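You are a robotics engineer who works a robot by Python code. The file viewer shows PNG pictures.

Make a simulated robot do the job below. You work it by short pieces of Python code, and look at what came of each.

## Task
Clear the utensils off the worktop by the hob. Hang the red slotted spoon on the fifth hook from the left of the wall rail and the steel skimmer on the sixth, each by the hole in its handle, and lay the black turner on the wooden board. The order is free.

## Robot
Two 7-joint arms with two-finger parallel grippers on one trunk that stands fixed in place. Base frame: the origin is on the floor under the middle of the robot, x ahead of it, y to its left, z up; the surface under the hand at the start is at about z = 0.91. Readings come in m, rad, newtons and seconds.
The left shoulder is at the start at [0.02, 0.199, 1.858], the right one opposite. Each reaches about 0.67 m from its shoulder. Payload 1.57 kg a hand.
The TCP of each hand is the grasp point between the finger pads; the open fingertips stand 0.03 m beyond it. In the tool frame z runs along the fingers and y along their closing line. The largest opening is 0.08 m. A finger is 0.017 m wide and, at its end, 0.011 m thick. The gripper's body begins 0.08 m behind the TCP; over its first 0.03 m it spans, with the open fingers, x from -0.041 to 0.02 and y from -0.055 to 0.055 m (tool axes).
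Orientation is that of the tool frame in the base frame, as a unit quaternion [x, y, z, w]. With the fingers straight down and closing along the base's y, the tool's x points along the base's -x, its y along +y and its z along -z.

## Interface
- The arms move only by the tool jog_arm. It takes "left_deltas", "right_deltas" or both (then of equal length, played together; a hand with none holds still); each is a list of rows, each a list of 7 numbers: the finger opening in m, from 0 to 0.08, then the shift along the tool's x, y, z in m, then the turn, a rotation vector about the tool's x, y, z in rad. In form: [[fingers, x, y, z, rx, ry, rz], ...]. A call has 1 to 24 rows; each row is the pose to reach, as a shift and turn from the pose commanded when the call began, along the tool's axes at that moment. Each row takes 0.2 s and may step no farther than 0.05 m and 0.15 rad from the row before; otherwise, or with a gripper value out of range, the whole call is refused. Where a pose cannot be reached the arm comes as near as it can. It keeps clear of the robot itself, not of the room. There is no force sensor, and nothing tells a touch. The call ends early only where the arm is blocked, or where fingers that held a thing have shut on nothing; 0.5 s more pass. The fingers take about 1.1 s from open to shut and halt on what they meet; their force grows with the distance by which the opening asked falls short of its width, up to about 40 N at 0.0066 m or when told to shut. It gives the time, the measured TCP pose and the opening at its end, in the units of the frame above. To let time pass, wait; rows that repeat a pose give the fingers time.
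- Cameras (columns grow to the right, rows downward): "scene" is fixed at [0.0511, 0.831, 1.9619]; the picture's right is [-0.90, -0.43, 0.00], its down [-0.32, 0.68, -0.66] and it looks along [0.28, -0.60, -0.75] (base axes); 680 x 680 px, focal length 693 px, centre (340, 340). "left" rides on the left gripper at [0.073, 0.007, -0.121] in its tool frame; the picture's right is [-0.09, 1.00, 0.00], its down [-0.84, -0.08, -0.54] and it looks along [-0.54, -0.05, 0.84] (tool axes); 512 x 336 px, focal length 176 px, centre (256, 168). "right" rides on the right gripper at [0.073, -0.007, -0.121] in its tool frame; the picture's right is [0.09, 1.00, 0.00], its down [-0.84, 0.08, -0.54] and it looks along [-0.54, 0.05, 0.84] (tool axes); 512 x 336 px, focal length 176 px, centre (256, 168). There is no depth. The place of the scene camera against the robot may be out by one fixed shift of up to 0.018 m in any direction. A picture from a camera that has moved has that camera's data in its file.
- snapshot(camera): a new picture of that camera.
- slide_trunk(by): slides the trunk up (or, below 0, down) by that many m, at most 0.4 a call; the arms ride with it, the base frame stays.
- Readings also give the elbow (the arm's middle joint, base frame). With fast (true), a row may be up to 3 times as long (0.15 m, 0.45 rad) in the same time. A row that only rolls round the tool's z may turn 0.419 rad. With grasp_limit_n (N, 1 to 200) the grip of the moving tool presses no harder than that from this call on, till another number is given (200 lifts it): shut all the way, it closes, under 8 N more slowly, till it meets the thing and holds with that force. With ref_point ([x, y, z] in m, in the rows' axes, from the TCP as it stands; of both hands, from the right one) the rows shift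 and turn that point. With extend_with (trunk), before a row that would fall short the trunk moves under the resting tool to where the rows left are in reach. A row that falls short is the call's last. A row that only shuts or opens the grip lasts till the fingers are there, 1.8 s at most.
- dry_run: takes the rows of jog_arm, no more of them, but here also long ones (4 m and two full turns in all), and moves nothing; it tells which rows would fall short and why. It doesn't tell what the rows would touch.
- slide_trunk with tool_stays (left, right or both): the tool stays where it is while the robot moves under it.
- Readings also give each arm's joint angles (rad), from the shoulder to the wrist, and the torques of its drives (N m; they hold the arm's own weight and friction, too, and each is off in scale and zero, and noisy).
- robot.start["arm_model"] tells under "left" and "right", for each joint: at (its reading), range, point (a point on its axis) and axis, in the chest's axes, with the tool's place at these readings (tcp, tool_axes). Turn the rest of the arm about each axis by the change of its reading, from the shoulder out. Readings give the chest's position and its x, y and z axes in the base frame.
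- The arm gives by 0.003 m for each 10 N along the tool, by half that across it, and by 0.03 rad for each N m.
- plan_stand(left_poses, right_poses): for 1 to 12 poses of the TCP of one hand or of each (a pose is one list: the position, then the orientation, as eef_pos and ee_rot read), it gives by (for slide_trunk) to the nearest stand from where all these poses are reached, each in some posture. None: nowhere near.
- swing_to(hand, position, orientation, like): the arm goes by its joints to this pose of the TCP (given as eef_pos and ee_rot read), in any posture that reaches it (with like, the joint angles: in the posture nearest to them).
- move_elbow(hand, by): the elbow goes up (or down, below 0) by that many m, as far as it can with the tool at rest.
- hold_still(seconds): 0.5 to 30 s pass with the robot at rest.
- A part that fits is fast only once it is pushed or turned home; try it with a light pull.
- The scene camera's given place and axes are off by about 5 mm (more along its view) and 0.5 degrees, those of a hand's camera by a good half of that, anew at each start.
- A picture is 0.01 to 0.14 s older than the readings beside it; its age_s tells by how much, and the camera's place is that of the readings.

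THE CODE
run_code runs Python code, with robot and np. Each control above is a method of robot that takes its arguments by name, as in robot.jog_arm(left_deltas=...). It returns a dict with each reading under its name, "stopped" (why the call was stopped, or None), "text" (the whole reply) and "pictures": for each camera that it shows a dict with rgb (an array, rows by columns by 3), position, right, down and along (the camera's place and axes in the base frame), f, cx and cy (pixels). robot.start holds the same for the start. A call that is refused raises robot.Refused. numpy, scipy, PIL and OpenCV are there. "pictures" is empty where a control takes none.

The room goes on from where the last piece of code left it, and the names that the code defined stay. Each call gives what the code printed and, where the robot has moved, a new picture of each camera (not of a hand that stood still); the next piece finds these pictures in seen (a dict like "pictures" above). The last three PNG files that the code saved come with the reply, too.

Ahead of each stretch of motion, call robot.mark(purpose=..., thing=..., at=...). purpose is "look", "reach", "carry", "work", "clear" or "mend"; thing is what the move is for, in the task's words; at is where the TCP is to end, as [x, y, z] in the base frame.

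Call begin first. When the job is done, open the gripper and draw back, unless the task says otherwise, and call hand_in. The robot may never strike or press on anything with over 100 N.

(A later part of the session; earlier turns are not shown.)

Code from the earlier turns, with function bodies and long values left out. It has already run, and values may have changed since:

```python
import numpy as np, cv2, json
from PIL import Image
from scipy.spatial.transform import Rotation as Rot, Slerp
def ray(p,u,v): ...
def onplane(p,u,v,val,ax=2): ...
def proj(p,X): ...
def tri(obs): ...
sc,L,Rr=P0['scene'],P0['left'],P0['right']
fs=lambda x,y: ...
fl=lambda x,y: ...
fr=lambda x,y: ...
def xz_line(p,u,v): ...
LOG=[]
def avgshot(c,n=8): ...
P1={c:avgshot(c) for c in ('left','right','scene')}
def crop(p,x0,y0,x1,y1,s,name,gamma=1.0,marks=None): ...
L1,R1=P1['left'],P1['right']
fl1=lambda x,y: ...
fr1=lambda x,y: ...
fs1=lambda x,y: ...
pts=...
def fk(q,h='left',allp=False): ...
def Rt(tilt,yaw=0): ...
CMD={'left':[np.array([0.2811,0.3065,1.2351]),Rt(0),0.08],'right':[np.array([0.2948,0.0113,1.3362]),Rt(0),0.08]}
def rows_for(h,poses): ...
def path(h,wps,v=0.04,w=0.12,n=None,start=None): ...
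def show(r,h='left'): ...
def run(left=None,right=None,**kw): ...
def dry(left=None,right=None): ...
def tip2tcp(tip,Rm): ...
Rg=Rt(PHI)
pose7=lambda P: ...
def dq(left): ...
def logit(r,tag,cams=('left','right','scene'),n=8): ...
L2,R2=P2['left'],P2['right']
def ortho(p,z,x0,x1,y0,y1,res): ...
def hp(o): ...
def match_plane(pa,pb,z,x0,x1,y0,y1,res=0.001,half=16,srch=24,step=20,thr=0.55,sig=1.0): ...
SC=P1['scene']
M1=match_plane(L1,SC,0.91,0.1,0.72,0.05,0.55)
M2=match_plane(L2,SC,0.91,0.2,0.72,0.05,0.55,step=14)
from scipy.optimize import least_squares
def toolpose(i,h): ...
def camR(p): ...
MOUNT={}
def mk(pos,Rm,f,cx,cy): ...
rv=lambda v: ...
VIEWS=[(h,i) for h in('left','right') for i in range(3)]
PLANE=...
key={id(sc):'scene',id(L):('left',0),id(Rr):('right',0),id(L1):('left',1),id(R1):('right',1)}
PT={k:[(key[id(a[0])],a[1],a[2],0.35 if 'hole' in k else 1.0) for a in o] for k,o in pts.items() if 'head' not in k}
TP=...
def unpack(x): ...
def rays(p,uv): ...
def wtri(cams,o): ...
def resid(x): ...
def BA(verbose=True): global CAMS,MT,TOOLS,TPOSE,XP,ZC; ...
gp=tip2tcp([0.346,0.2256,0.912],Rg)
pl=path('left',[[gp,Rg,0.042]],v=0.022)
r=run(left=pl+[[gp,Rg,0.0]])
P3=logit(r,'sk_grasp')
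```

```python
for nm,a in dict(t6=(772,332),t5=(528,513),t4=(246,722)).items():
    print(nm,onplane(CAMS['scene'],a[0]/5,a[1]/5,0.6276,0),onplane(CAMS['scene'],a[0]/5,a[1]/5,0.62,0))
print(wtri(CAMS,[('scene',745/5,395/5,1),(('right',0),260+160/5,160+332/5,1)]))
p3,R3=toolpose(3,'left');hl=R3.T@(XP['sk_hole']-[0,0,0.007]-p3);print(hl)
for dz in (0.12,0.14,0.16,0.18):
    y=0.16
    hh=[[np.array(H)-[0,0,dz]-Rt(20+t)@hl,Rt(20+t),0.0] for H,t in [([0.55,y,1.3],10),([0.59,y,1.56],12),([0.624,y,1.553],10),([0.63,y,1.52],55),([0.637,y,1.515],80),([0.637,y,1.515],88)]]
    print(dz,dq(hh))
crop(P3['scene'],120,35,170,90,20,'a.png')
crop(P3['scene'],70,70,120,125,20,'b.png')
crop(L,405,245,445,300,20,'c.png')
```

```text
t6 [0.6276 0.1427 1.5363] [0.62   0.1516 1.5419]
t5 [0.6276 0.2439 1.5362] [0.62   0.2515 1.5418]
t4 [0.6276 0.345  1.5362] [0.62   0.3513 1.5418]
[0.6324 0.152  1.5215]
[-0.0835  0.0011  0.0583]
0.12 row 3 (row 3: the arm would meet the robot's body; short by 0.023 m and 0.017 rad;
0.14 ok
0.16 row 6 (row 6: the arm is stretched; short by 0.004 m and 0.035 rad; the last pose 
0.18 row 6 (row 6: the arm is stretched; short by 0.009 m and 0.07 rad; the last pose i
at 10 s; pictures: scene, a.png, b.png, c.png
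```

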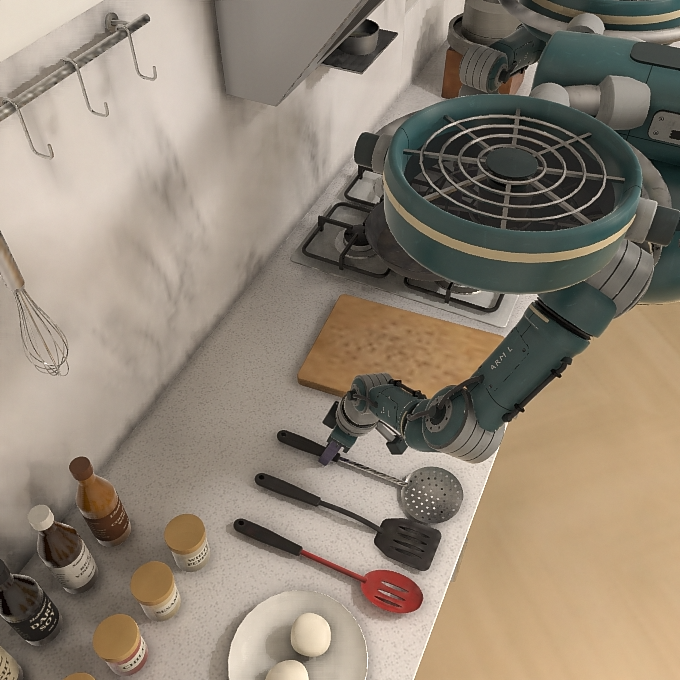

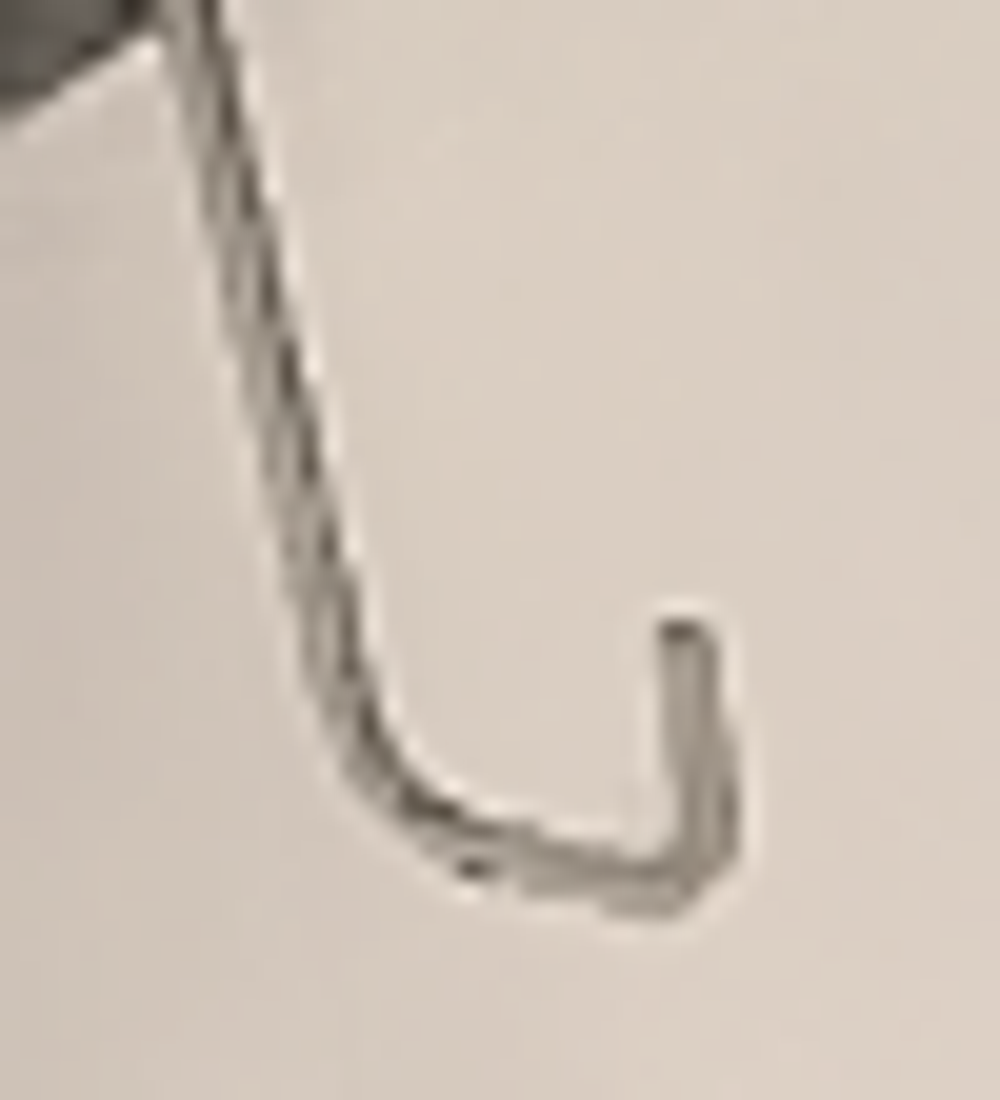

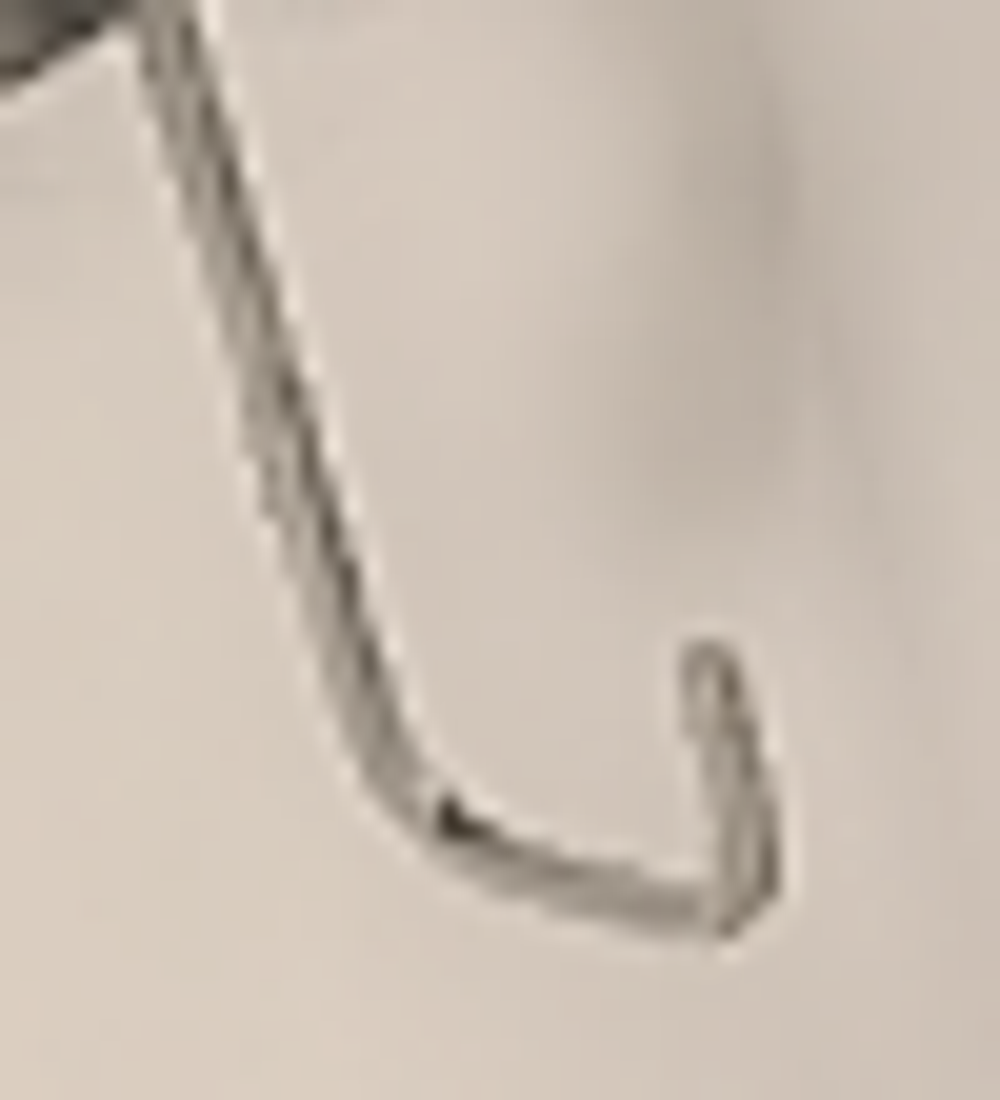

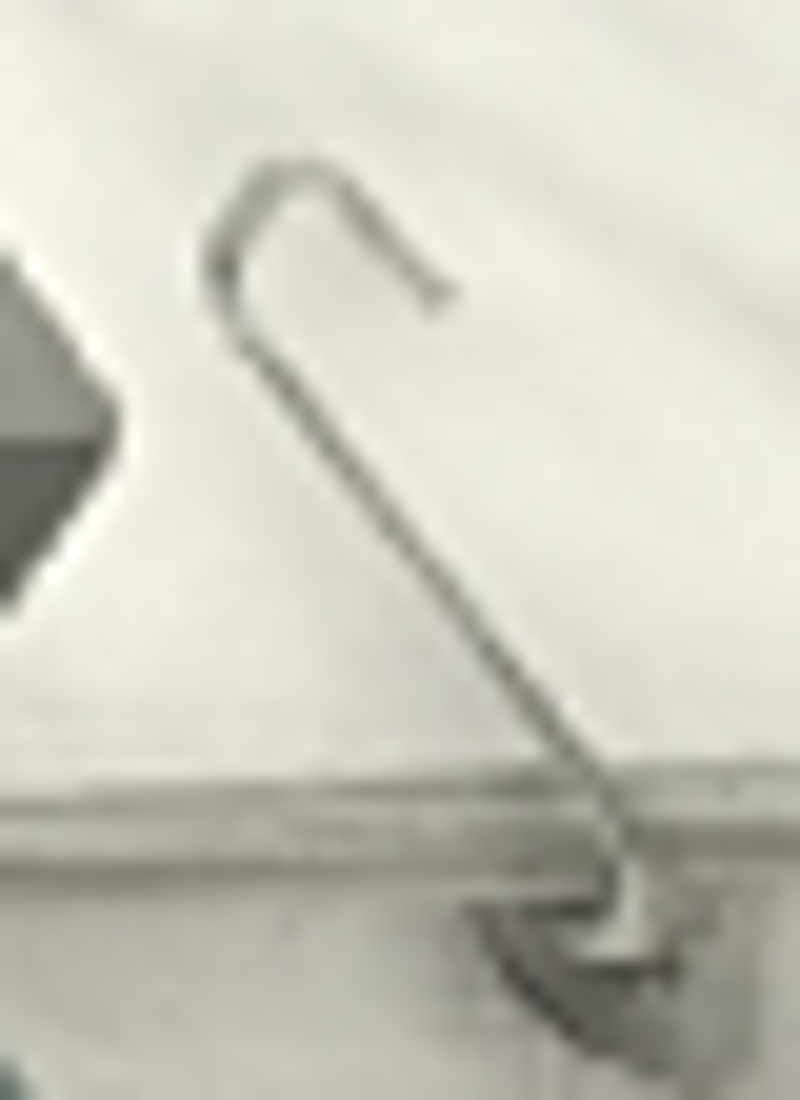

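```python
def withrgb(c,p): d=dict(c);d['rgb']=p['rgb'];return d
def orthoy(p,y,x0,x1,z0,z1,res,grid=0.01):
    xs=np.arange(x0,x1,res);zs=np.arange(z1,z0,-res)
    Z,X=np.meshgrid(zs,xs,indexing='ij');Pw=np.stack([X,np.full_like(X,y),Z],-1).reshape(-1,3)
    uv=proj(p,Pw).reshape(len(zs),len(xs),2).astype(np.float32)-0.5
    im=np.clip(cv2.remap(np.asarray(p['rgb'],np.float32),uv[...,0],uv[...,1],cv2.INTER_CUBIC),0,255).astype(np.uint8)
    g=int(round(grid/res));im[::g,:]=im[::g,:]*0.8;im[:,::g]=im[:,::g]*0.8
    return im
scc=withrgb(CAMS['scene'],P3['scene'])
Image.fromarray(np.hstack([orthoy(scc,y,0.615,0.665,1.505,1.585,0.000125) for y in(0.1427,0.2439,0.345)]+[orthoy(withrgb(CAMS[('left',0)],L),0.6577,0.615,0.665,1.505,1.585,0.000125)])).save('a.png')
robot.mark(purpose='carry',thing='steel skimmer',at=[0.61,0.147,1.417])
def trunk(by,**kw):
    z0=LOG[-1]['r']['chest position'][2] if 'r' not in globals() else r['chest position'][2]
    rr=robot.slide_trunk(by=by,**kw);dz=rr['chest position'][2]-z0
    for h in CMD:
        if kw.get('tool_stays') not in (h,'both'): CMD[h][0]=CMD[h][0]+[0,0,dz]
    show(rr);return rr
r=trunk(0.14)
P4=logit(r,'sk_lift')
crop(P4['left'],200,80,320,220,7,'b.png',0.6)
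```

```text
t 12.7 stopped None 
 pos [0.3356, 0.2249, 1.0801] fk [0.3352 0.2249 1.0795] cmd [0.3357 0.2256 1.0799] roterr [0.0007 0.0033 0.0039] gap 0.0197 
 q [0.403, 0.62, -1.126, 1.251, 0.456, -0.752, 0.85] tq [6.33, 2.84, 2.34, 2.02, -0.02, 0.09, 0.05] elbow [0.1132, 0.3199, 1.4122] chest [0.0004, -0.0002, 1.598]
at 13 s; pictures: scene, right, left, a.png, b.png
```

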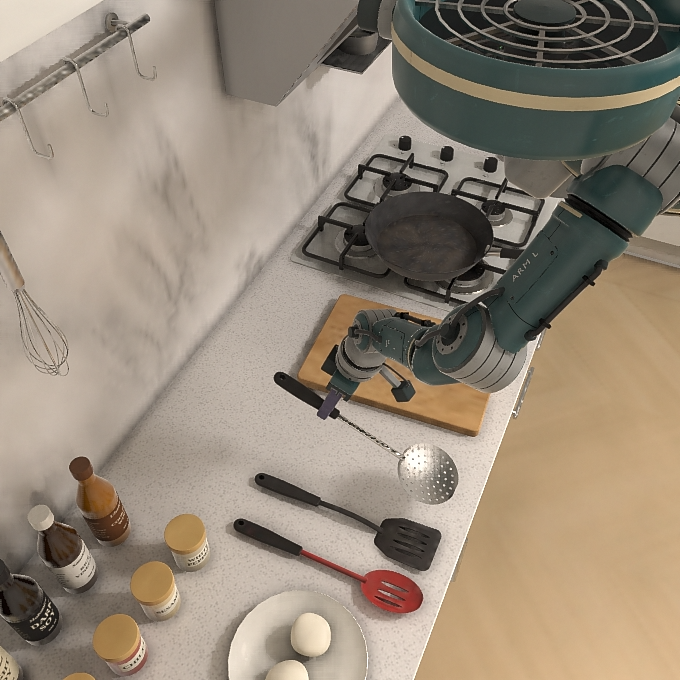

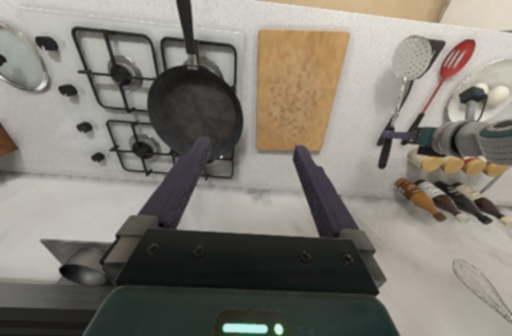

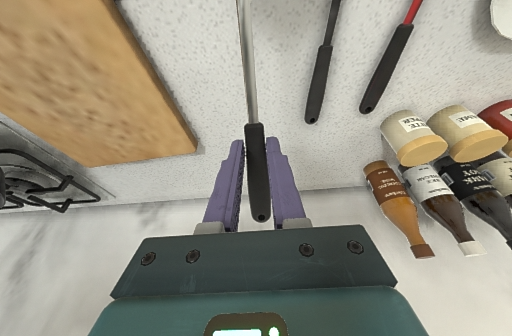

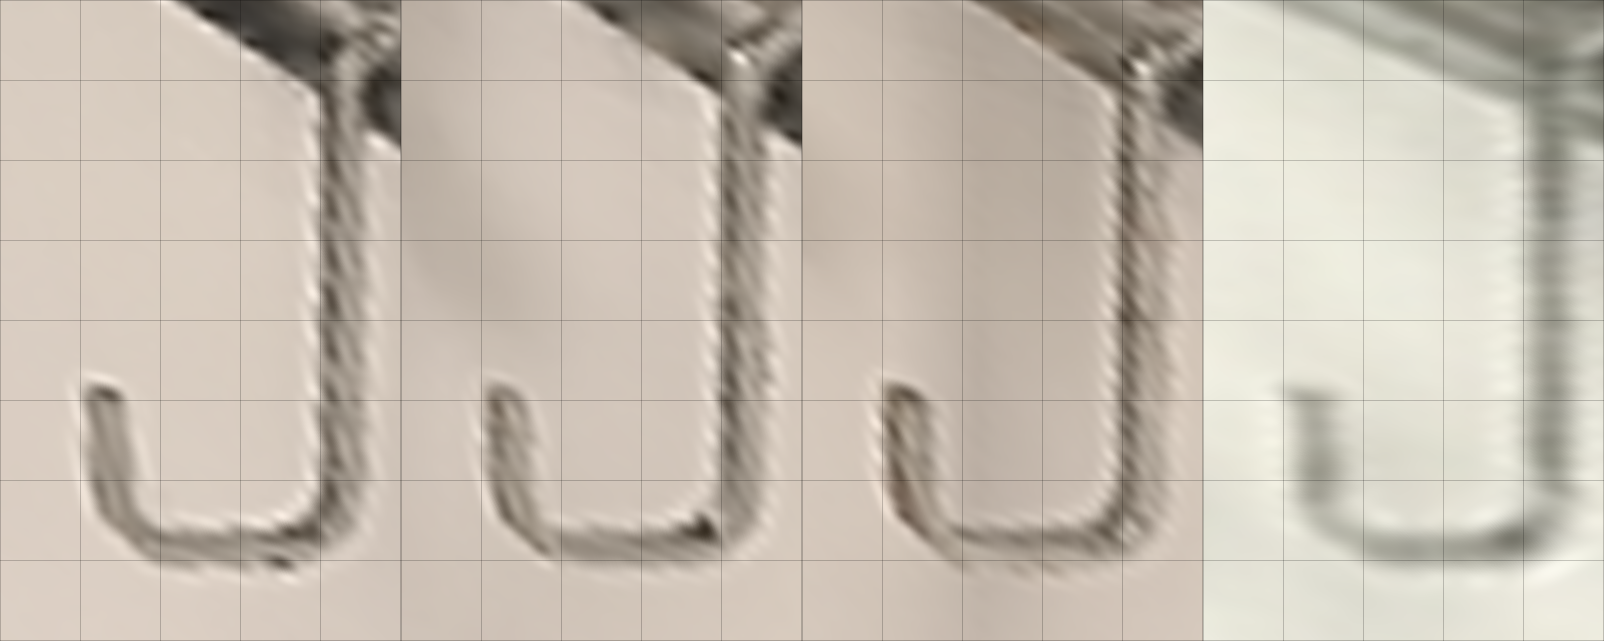

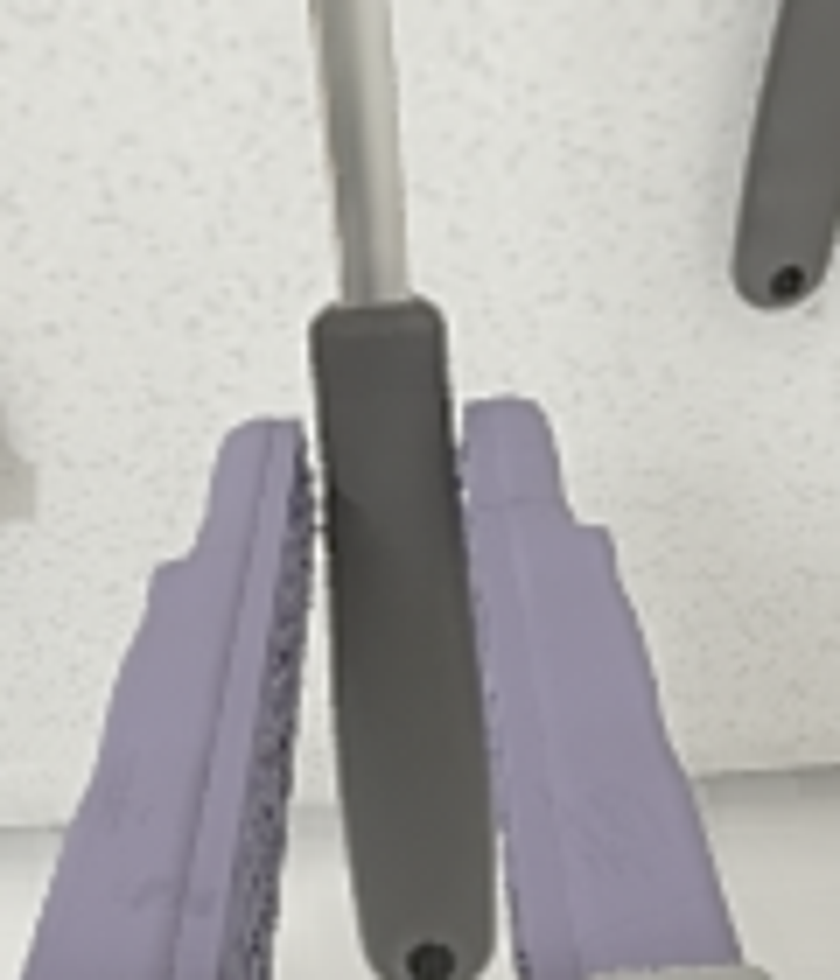

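```python
def lcam(p,Rm,h='left'): return mk(p+Rm@MT[h][0],Rm@MT[h][1],175.9,256,168)
s=robot.snapshot(camera='left');print(s['text'],s['taken'])
a=avgshot('left');s=robot.snapshot(camera='left');print(s['text'],s['taken'])
def cr(p,x0,y0,x1,y1,s,gamma=0.6,marks=None):
    crop(p,x0,y0,x1,y1,s,'/tmp/t.bmp',gamma,marks);return np.array(Image.open('/tmp/t.bmp'))
Image.fromarray(np.hstack([cr(q,225,110,295,235,6) for q in (P4['left'],seen['left'],a)])).save('a.png')
crop(P4['scene'],260,355,470,515,6,'b.png',0.6)
crop(P4['right'],360,25,460,175,7,'c.png',0.6)
```

```text
taken 
taken
at 13 s; pictures: a.png, b.png, c.png
```

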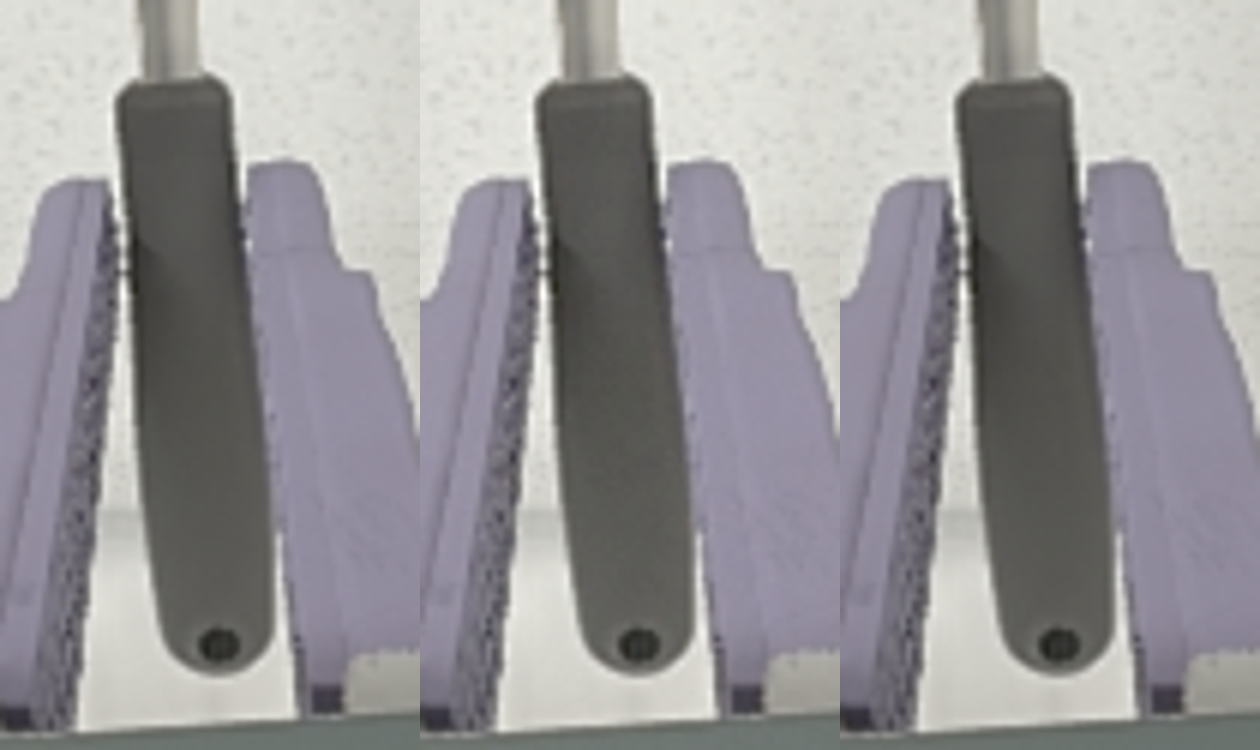

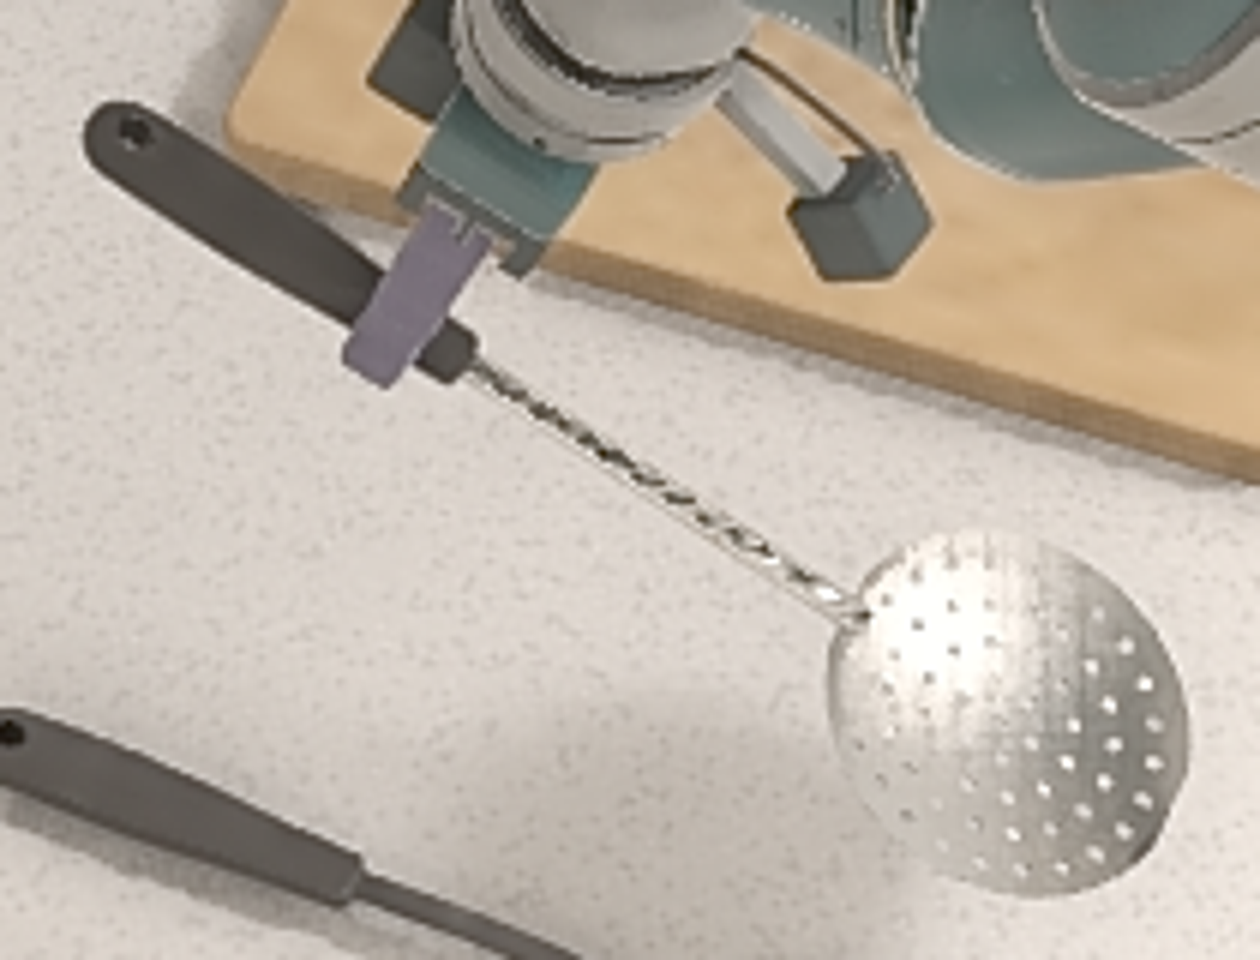

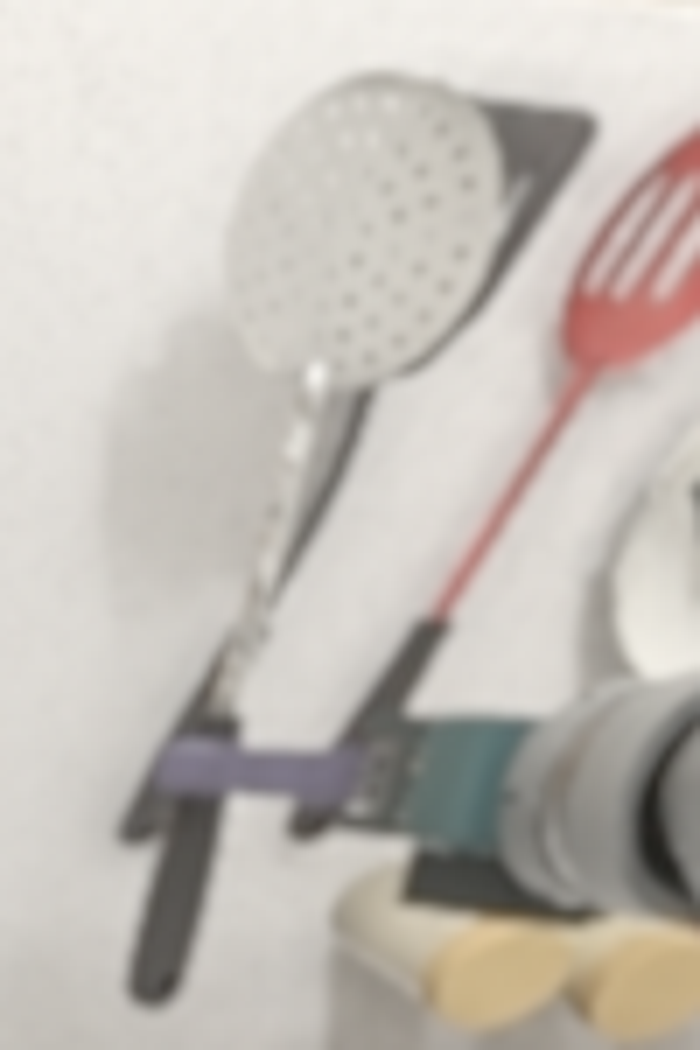

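```python
p4,R4=toolpose(4,'left');c4=lcam(p4,R4);scn=CAMS['scene'];cr4=lcam(*toolpose(4,'right'),'right')
H4,e=tri([(c4,225+218/6,110+645/6),(scn,260+135/6,355+131/6)]);print(H4,e,R4.T@(H4-p4))
N4,e=tri([(c4,225+172/6,110+79/6),(scn,260+467/6,355+364/6)]);print(N4,e,R4.T@(N4-p4))
J4,e=tri([(cr4,360+316/7,25+372/7),(scn,260+858/6,355+615/6)]);print(J4,e)
ang=lambda a,b:(np.degrees(np.arctan2((a-b)[2],(a-b)[0])),np.linalg.norm(a-b))
print(ang(H4,N4),ang(XP['sk_hole'],XP['sk_neck']),ang(N4,J4))
c3=lcam(p3,R3)
H3,e=tri([(c3,200+438/7,80+835/7),(scn,260+213/9,400+309/9)]);print(H3,e,R3.T@(H3-p3))
N3,e=tri([(c3,200+370/7,80+352/7),(scn,260+712/9,400+526/9)]);print(N3,e,R3.T@(N3-p3))
for k in('sk_head','tu_head','sp_head'): print(k,wtri(CAMS,[(key[id(a[0])],a[1],a[2],1) for a in pts[k]]))
```

```text
[0.426  0.2233 1.0887] [array([-0.2,  0.2]), array([-0. ,  0.2])] [-0.0886 -0.0016  0.0224]
[0.3251 0.2255 1.0433] [array([-0.1,  0.2]), array([0. , 0.1])] [0.0217 0.0005 0.0308]
[0.2056 0.2281 1.0007] [array([-0.1,  0.4]), array([0.5, 0.2])]
(np.float64(24.251932961313763), np.float64(0.11064070671614297)) (np.float64(3.4135138305906803), np.float64(0.11037276424219147)) (np.float64(19.6279713717168), np.float64(0.12688299774972475))
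[0.4337 0.2259 0.9228] [array([ 0.1, -0.1]), array([ 0. , -0.1])] [-0.0863  0.0013  0.0509]
[0.3233 0.2251 0.9157] [array([ 0.3, -0.5]), array([-0.1, -0.3])] [0.0199 0.0001 0.02  ]
sk_head [0.1971 0.2241 0.9152]
tu_head [0.2076 0.3199 0.9161]
sp_head [0.1911 0.41   0.9189]
at 13 s; pictures: none, as the robot has not moved
```

```python
def dq(left):
    t=robot.dry_run(left_deltas=rows_for('left',left))['text'];return 'ok' if t.startswith('every') else t[28:120]
for phi in (10,15,20):
    Rg_=Rt(phi);hl_=Rg_.T@(np.array([0.4335,0,0.9155])-tip2tcp([0.311,0,0.911],Rg_))
    for y in (0.145,0.246):
        for dz in (0.0,0.02,0.04,0.06):
            hh=[[np.array(H)-[0,0,dz]-Rt(phi+t)@hl_,Rt(phi+t),0.0] for H,t in [([0.58,y,1.3],15),([0.61,y,1.55],17),([0.627,y,1.547],13),([0.632,y,1.52],50),([0.638,y,1.516],76),([0.64,y,1.516],80),([0.64,y,1.516],84),([0.64,y,1.516],88)]]
            print(phi,y,dz,dq(hh))
```

```text
10 0.145 0.0 ok
10 0.145 0.02 ok
10 0.145 0.04 row 8 (row 8: the arm is stretched; short by 0.007 m and 0.052 rad; the last pose is in reac
10 0.145 0.06 row 7, 8 (row 7: the arm is stretched; short by 0.005 m and 0.035 rad; the last pose is in r
10 0.246 0.0 ok
10 0.246 0.02 ok
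10 0.246 0.04 row 8 (row 8: the arm is stretched; short by 0.006 m and 0.035 rad; the last pose is in reac
10 0.246 0.06 row 7, 8 (row 7: the arm is stretched; short by 0.005 m and 0.035 rad; the last pose is in r
15 0.145 0.0 row 8 (row 8: the arm is stretched; short by 0.003 m and 0.017 rad; the last pose is in reac
15 0.145 0.02 row 8 (row 8: the arm is stretched; short by 0.008 m and 0.052 rad; the last pose is in reac
15 0.145 0.04 row 7, 8 (row 7: the arm is stretched; short by 0.005 m and 0.035 rad; the last pose is in r
15 0.145 0.06 row 7, 8 (row 7: the arm is stretched; short by 0.011 m and 0.07 rad; the last pose is in re
15 0.246 0.0 row 8 (row 8: the arm is stretched; short by 0.004 m and 0.017 rad; the last pose is in reac
15 0.246 0.02 row 8 (row 8: the arm is stretched; short by 0.007 m and 0.052 rad; the last pose is in reac
15 0.246 0.04 row 7, 8 (row 7: the arm is stretched; short by 0.005 m and 0.035 rad; the last pose is in r
15 0.246 0.06 row 6, 7, 8 (row 6: the arm is stretched; short by 0.004 m and 0.035 rad; the last pose is i
20 0.145 0.0 row 8 (row 8: the arm is stretched; short by 0.01 m and 0.07 rad; the last pose is in reach 
20 0.145 0.02 row 7, 8 (row 7: the arm is stretched; short by 0.006 m and 0.035 rad; the last pose is in r
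20 0.145 0.04 row 6, 7, 8 (row 6: the arm is stretched; short by 0.004 m and 0.017 rad; the last pose is i
20 0.145 0.06 row 6, 7, 8 (row 6: the arm is stretched; short by 0.009 m and 0.052 rad; the last pose is i
20 0.246 0.0 row 8 (row 8: the arm is stretched; short by 0.01 m and 0.07 rad; the last pose is in reach 
20 0.246 0.02 row 7, 8 (row 7: the arm is stretched; short by 0.006 m and 0.035 rad; the last pose is in r
20 0.246 0.04 row 6, 7, 8 (row 6: the arm is stretched; short by 0.004 m and 0.017 rad; the last pose is i
20 0.246 0.06 row 6, 7, 8 (row 6: the arm is stretched; short by 0.008 m and 0.052 rad; the last pose is i
at 13 s; pictures: scene
```

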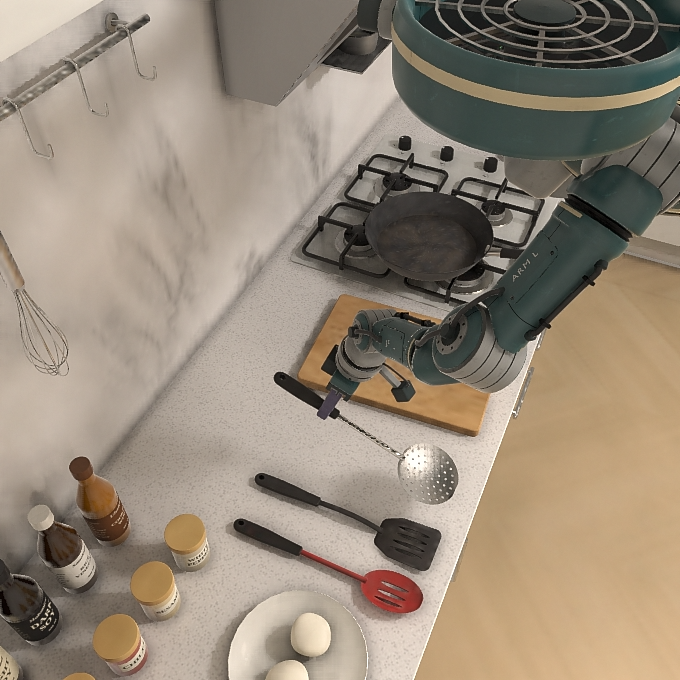

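```python
PHI=12;Rg=Rt(PHI)
sp_=tip2tcp([0.354,0.213,0.9145],Rg)
robot.mark(purpose='mend',thing='steel skimmer',at=[float(x) for x in sp_])
r=run(left=path('left',[[sp_+[0,0,0.1397],Rg,0.0]],v=0.012,w=0.06))
a=avgshot('left',3)
r=trunk(-0.14)
r=run(left=[[CMD['left'][0],Rg,0.036]])
P5=logit(r,'sk_set')
Image.fromarray(np.hstack([cr(q,205,90,315,235,6) for q in (a,P5['left'])])).save('a.png')
crop(P5['scene'],260,390,380,480,9,'b.png',0.6)
```

```text
t 13.9 stopped None 
 pos [0.3489, 0.2121, 1.0835] fk [0.3484 0.2116 1.0842] cmd [0.3478 0.213  1.0835] roterr [ 0.0064 -0.001   0.0034] gap 0.0197 
 q [0.534, 0.522, -1.143, 1.101, 0.688, -0.876, 0.663] tq [7.11, 1.65, 2.35, 1.96, -0.08, 0.07, 0.09] elbow [0.1417, 0.299, 1.4166] chest [0.0004, -0.0002, 1.598]
t 16.2 stopped None 
 pos [0.3476, 0.212, 0.944] fk [0.3471 0.2099 0.9443] cmd [0.3478 0.213  0.9436] roterr [ 0.0042 -0.001   0.0016] gap 0.0197 
 q [0.539, 0.525, -1.157, 1.105, 0.695, -0.874, 0.67] tq [7.12, 1.4, 2.05, 1.38, 0.04, 0.21, 0.0] elbow [0.1402, 0.2998, 1.2744] chest [0.0001, -0.001, 1.4581]
t 16.9 stopped None 
 pos [0.3474, 0.212, 0.9434] fk [0.3481 0.2109 0.9439] cmd [0.3478 0.213  0.9436] roterr [0.0062 0.0012 0.0014] gap 0.0366 
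 q [0.541, 0.522, -1.157, 1.096, 0.695, -0.871, 0.667] tq [6.12, 2.27, 2.08, 1.68, -0.09, 0.17, 0.09] elbow [0.1401, 0.2964, 1.2763] chest [0.0001, -0.001, 1.4582]
at 17 s; pictures: scene, right, left, a.png, b.png
```

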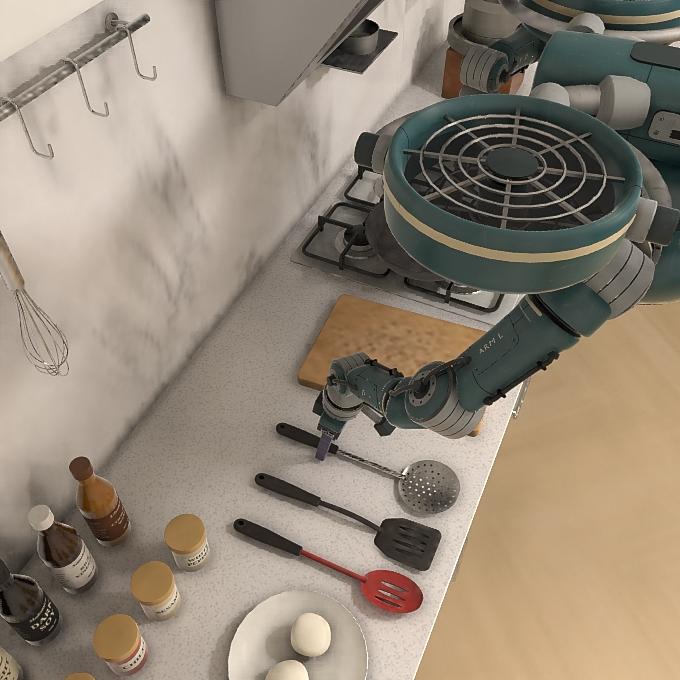

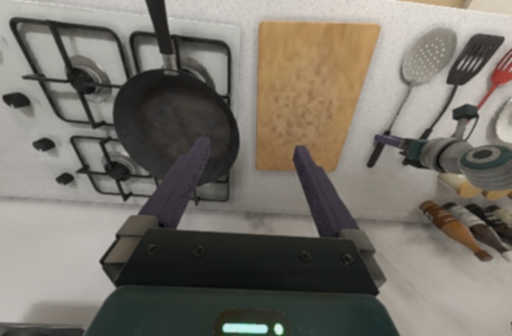

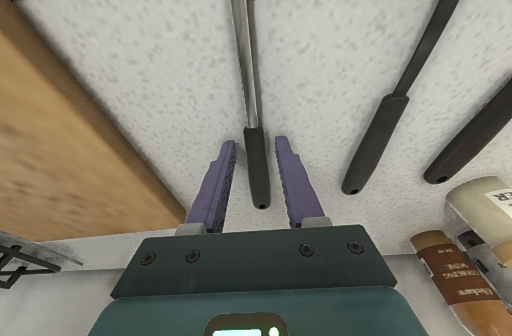

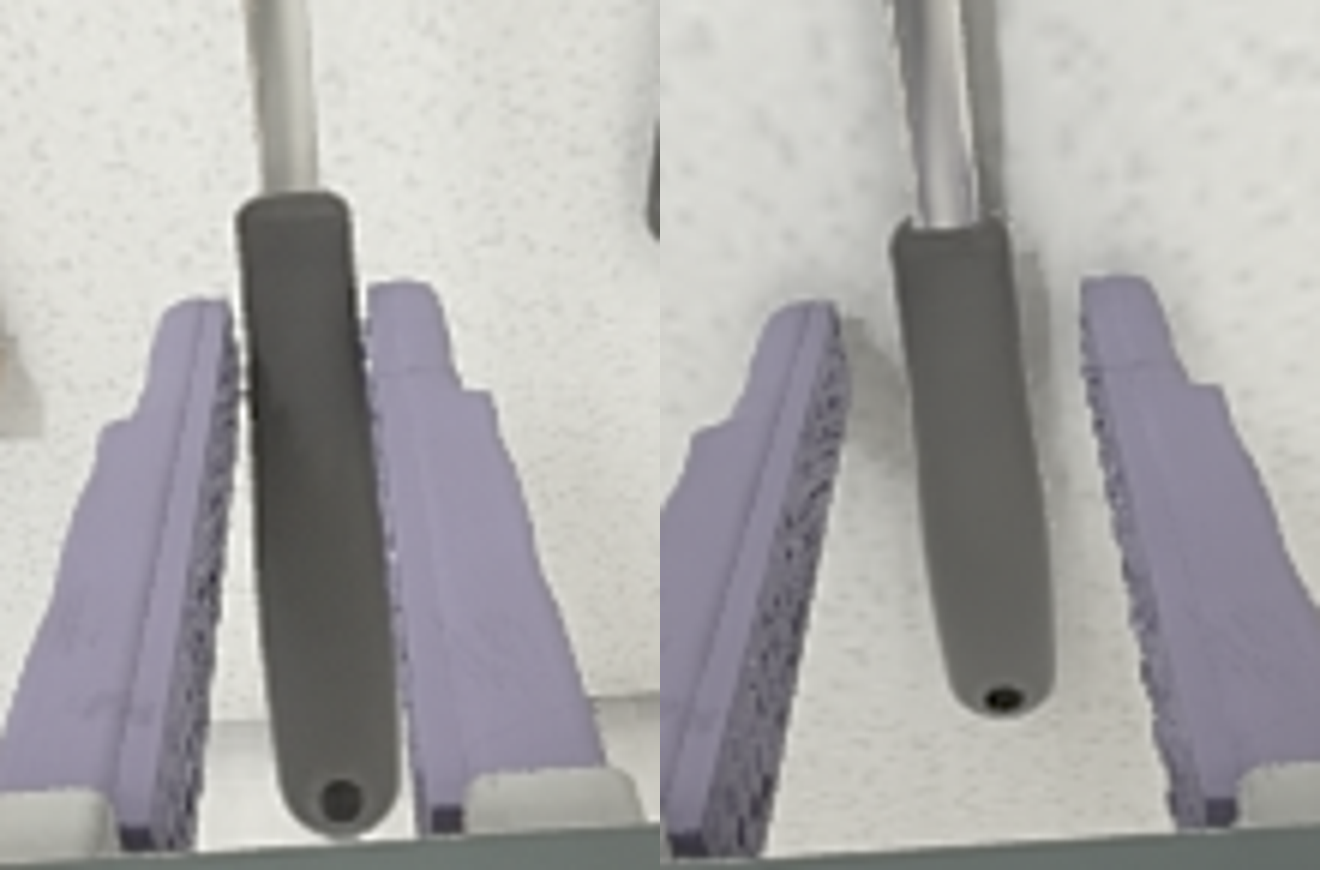

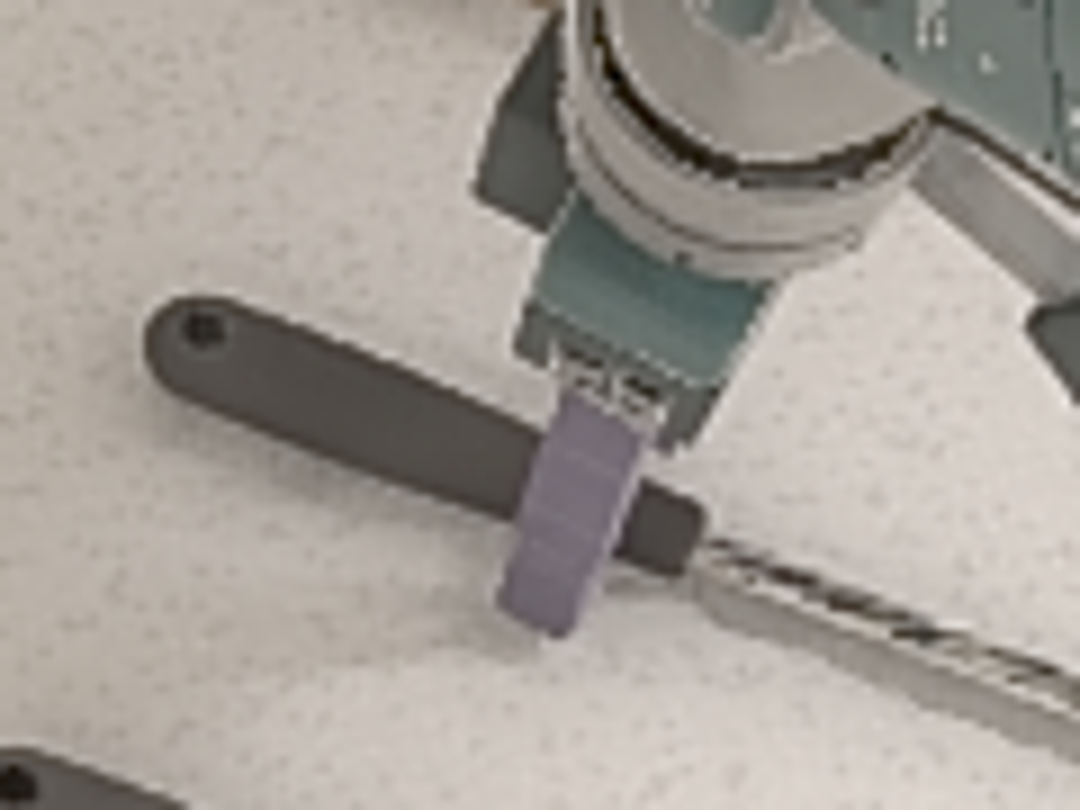

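```python
def addplane(i,box,step=18):
    c=withrgb(lcam(*toolpose(i,'left')),LOG[i]['pics']['left'])
    M=match_plane(c,withrgb(CAMS['scene'],SC),ZC,*box,srch=6,step=step,thr=0.7)
    print(i,len(M),np.mean([m[3] for m in M],0))
    if ('left',i) not in VIEWS: VIEWS.append(('left',i))
    PLANE.append((('left',i),'scene',np.array([m[0] for m in M]),np.array([m[1] for m in M])))
for i in(3,4,5): addplane(i,(0.2,0.62,0.05,0.55))
PT['sk_hole5']=[(('left',5),205+(1003-660)/6,90+698/6,.3),('scene',260+203/9,390+328/9,.35)]
PT['sk_neck5']=[(('left',5),205+(947-660)/6,90+222/6,1),('scene',260+700/9,390+545/9,1)]
BA()
c5=CAMS[('left',5)]
print([onplane(c5,u,v,0.9155) for u,v in[(232,5),(246,5),(205+(917-660)/6,126),(205+(977-660)/6,126)]])
crop(P5['left'],215,0,285,140,7,'a.png',0.8)
```

```text
3 60 [-0.0014 -0.0001  0.    ]
4 128 [-0.      0.0002  0.    ]
5 57 [-0.0006 -0.0003  0.    ]
cost 69.64680162856084 z 0.9074327829873241 0.000895770042051094
[[-0.011  -0.0036  0.0082 -0.0057 -0.0021 -0.0044]
 [-0.0022 -0.0004  0.001  -0.0005  0.0004  0.0016]
 [ 0.0026  0.0023 -0.0002 -0.0063  0.0003  0.0004]]
[[0.0019 0.0019 0.0015 0.0011 0.0009 0.0027]
 [0.0004 0.0004 0.0007 0.001  0.0009 0.0026]
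 [0.0007 0.0005 0.0009 0.002  0.0023 0.0028]]
[[ 0.0002  0.     -0.0004 -0.0008 -0.0015  0.    ]
 [ 0.0002 -0.0001  0.0005  0.0002 -0.0003  0.0006]
 [ 0.0001 -0.0001 -0.0001  0.0001  0.001  -0.0001]
 [-0.0002 -0.0002 -0.0001 -0.0006  0.0006 -0.0001]
 [ 0.      0.0006  0.0003  0.0023 -0.0003  0.0004]
 [ 0.0002 -0.0001 -0.0001 -0.0003 -0.0003 -0.0005]
 [-0.0003  0.0001 -0.0005  0.0004  0.0004  0.0004]
 [-0.0002 -0.0001  0.0003  0.0011 -0.0002 -0.0015]
 [-0.     -0.0001  0.0001 -0.0007  0.0006  0.0004]]
sk_hole [0.4334 0.2256 0.9223] [[0.2, 0.4], [-0.2, 0.4], [0.1, 0.0], [0.1, 0.2], [0.4, 0.1], [-0.2, 0.1]]
tu_hole [0.4261 0.3197 0.9214] [[0.4, 0.5], [0.0, 0.1], [-0.1, -0.1], [-0.1, 0.4], [0.1, 0.3], [-0.1, 0.1]]
sp_hole [0.4145 0.4088 0.9218] [[0.1, 0.1], [-0.0, 0.4], [-0.1, -0.1], [0.2, -0.0], [-0.1, 0.1]]
sk_neck [0.3234 0.2251 0.9157] [[0.0, -0.0], [-0.1, -0.5], [-0.4, -0.1], [0.1, -0.1], [-0.5, -0.4], [0.2, 0.2], [0.0, 0.3]]
tu_neck [0.3156 0.3196 0.9199] [[0.0, 0.1], [-0.2, -0.6], [-0.4, -0.2], [0.0, 0.3], [-0.6, 0.1], [0.3, -0.0], [0.0, 0.3]]
sp_neck [0.3049 0.4098 0.9168] [[-0.2, 0.1], [-0.1, -0.5], [-0.3, -0.3], [-0.2, -0.0], [-0.7, -0.6], [0.6, 0.4], [-0.7, 0.1]]
h1 [0.6275 0.6572 1.5365] [[-0.0, -0.0], [0.0, 0.0]]
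railend [0.6623 0.7066 1.5748] [[-0.1, -0.0], [0.1, 0.1]]
hood [ 0.5947 -0.1056  1.3615] [[-0.2, -0.2], [-0.0, -0.2]]
whisk [0.6367 0.4512 1.3996] [[0.2, -0.0], [0.3, 0.0], [-0.4, 0.1]]
sk_hole5 [0.4438 0.2114 0.922 ] [[-0.1, 0.1], [-0.0, 0.2]]
sk_neck5 [0.3321 0.2117 0.9161] [[0.0, -0.0], [-0.0, -0.0]]
[[0.3, -0.7], [0.2, 0.4], [-0.3, -0.3], [-0.2, 0.4], [0.1, -0.9], [0.5, 0.6], [-0.3, -0.5], [-0.0, 0.8], [0.1, -0.4], [0.1, 0.9], [0.1, -0.9], [-0.4, 0.3], [-0.4, -0.5], [0.3, -0.1]]
[array([0.2561, 0.2085, 0.9155]), array([0.2568, 0.216 , 0.9155]), array([0.3312, 0.2075, 0.9155]), array([0.332 , 0.2159, 0.9155])]
at 17 s; pictures: a.png
```

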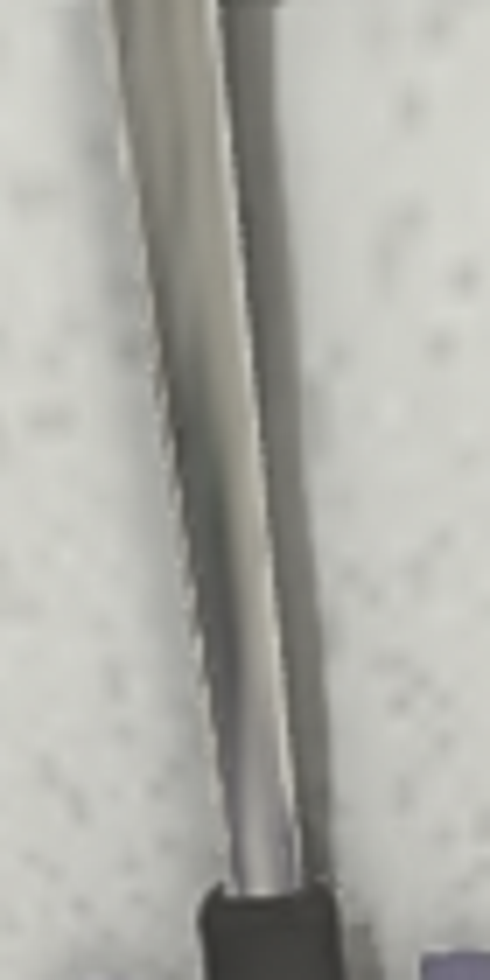

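```python
gp=tip2tcp([0.318,0.2133,0.912],Rg)
robot.mark(purpose='mend',thing='steel skimmer',at=[float(x) for x in gp])
pl=path('left',[[gp+[0.008,0,0.003],Rg,0.036],[gp,Rg,0.036]],v=0.015)
r=run(left=pl+[[gp,Rg,0.0]])
P6=logit(r,'sk_grasp2')
if 0.004<r['left_finger_gap']<0.012:
    robot.mark(purpose='carry',thing='steel skimmer',at=[0.61,0.145,1.39])
    r=trunk(0.14)
    P7=logit(r,'sk_lift2')
    Image.fromarray(np.hstack([cr(q,205,90,315,235,6) for q in (P6['left'],P7['left'])])).save('a.png')
    crop(P7['scene'],255,355,475,495,6,'b.png',0.6)
```

```text
t 19.0 stopped None 
 pos [0.3106, 0.2128, 0.9425] fk [0.3119 0.2112 0.9422] cmd [0.3118 0.2133 0.9413] roterr [ 0.0062 -0.001   0.0014] gap 0.0082 
 q [0.435, 0.62, -1.155, 1.304, 0.59, -0.895, 0.803] tq [5.65, 2.14, 2.18, 1.72, -0.05, 0.14, 0.05] elbow [0.1187, 0.3203, 1.2741] chest [0.0001, -0.001, 1.4581]
t 21.3 stopped None 
 pos [0.3107, 0.2133, 1.0807] fk [0.3092 0.2129 1.0802] cmd [0.3118 0.2133 1.0813] roterr [ 0.0062 -0.001   0.0014] gap 0.0081 
 q [0.436, 0.62, -1.164, 1.297, 0.592, -0.888, 0.805] tq [6.11, 2.67, 2.49, 2.08, 0.0, 0.04, 0.06] elbow [0.1176, 0.318, 1.414] chest [-0.001, -0.0002, 1.5981]
at 21 s; pictures: scene, right, left, a.png, b.png
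```

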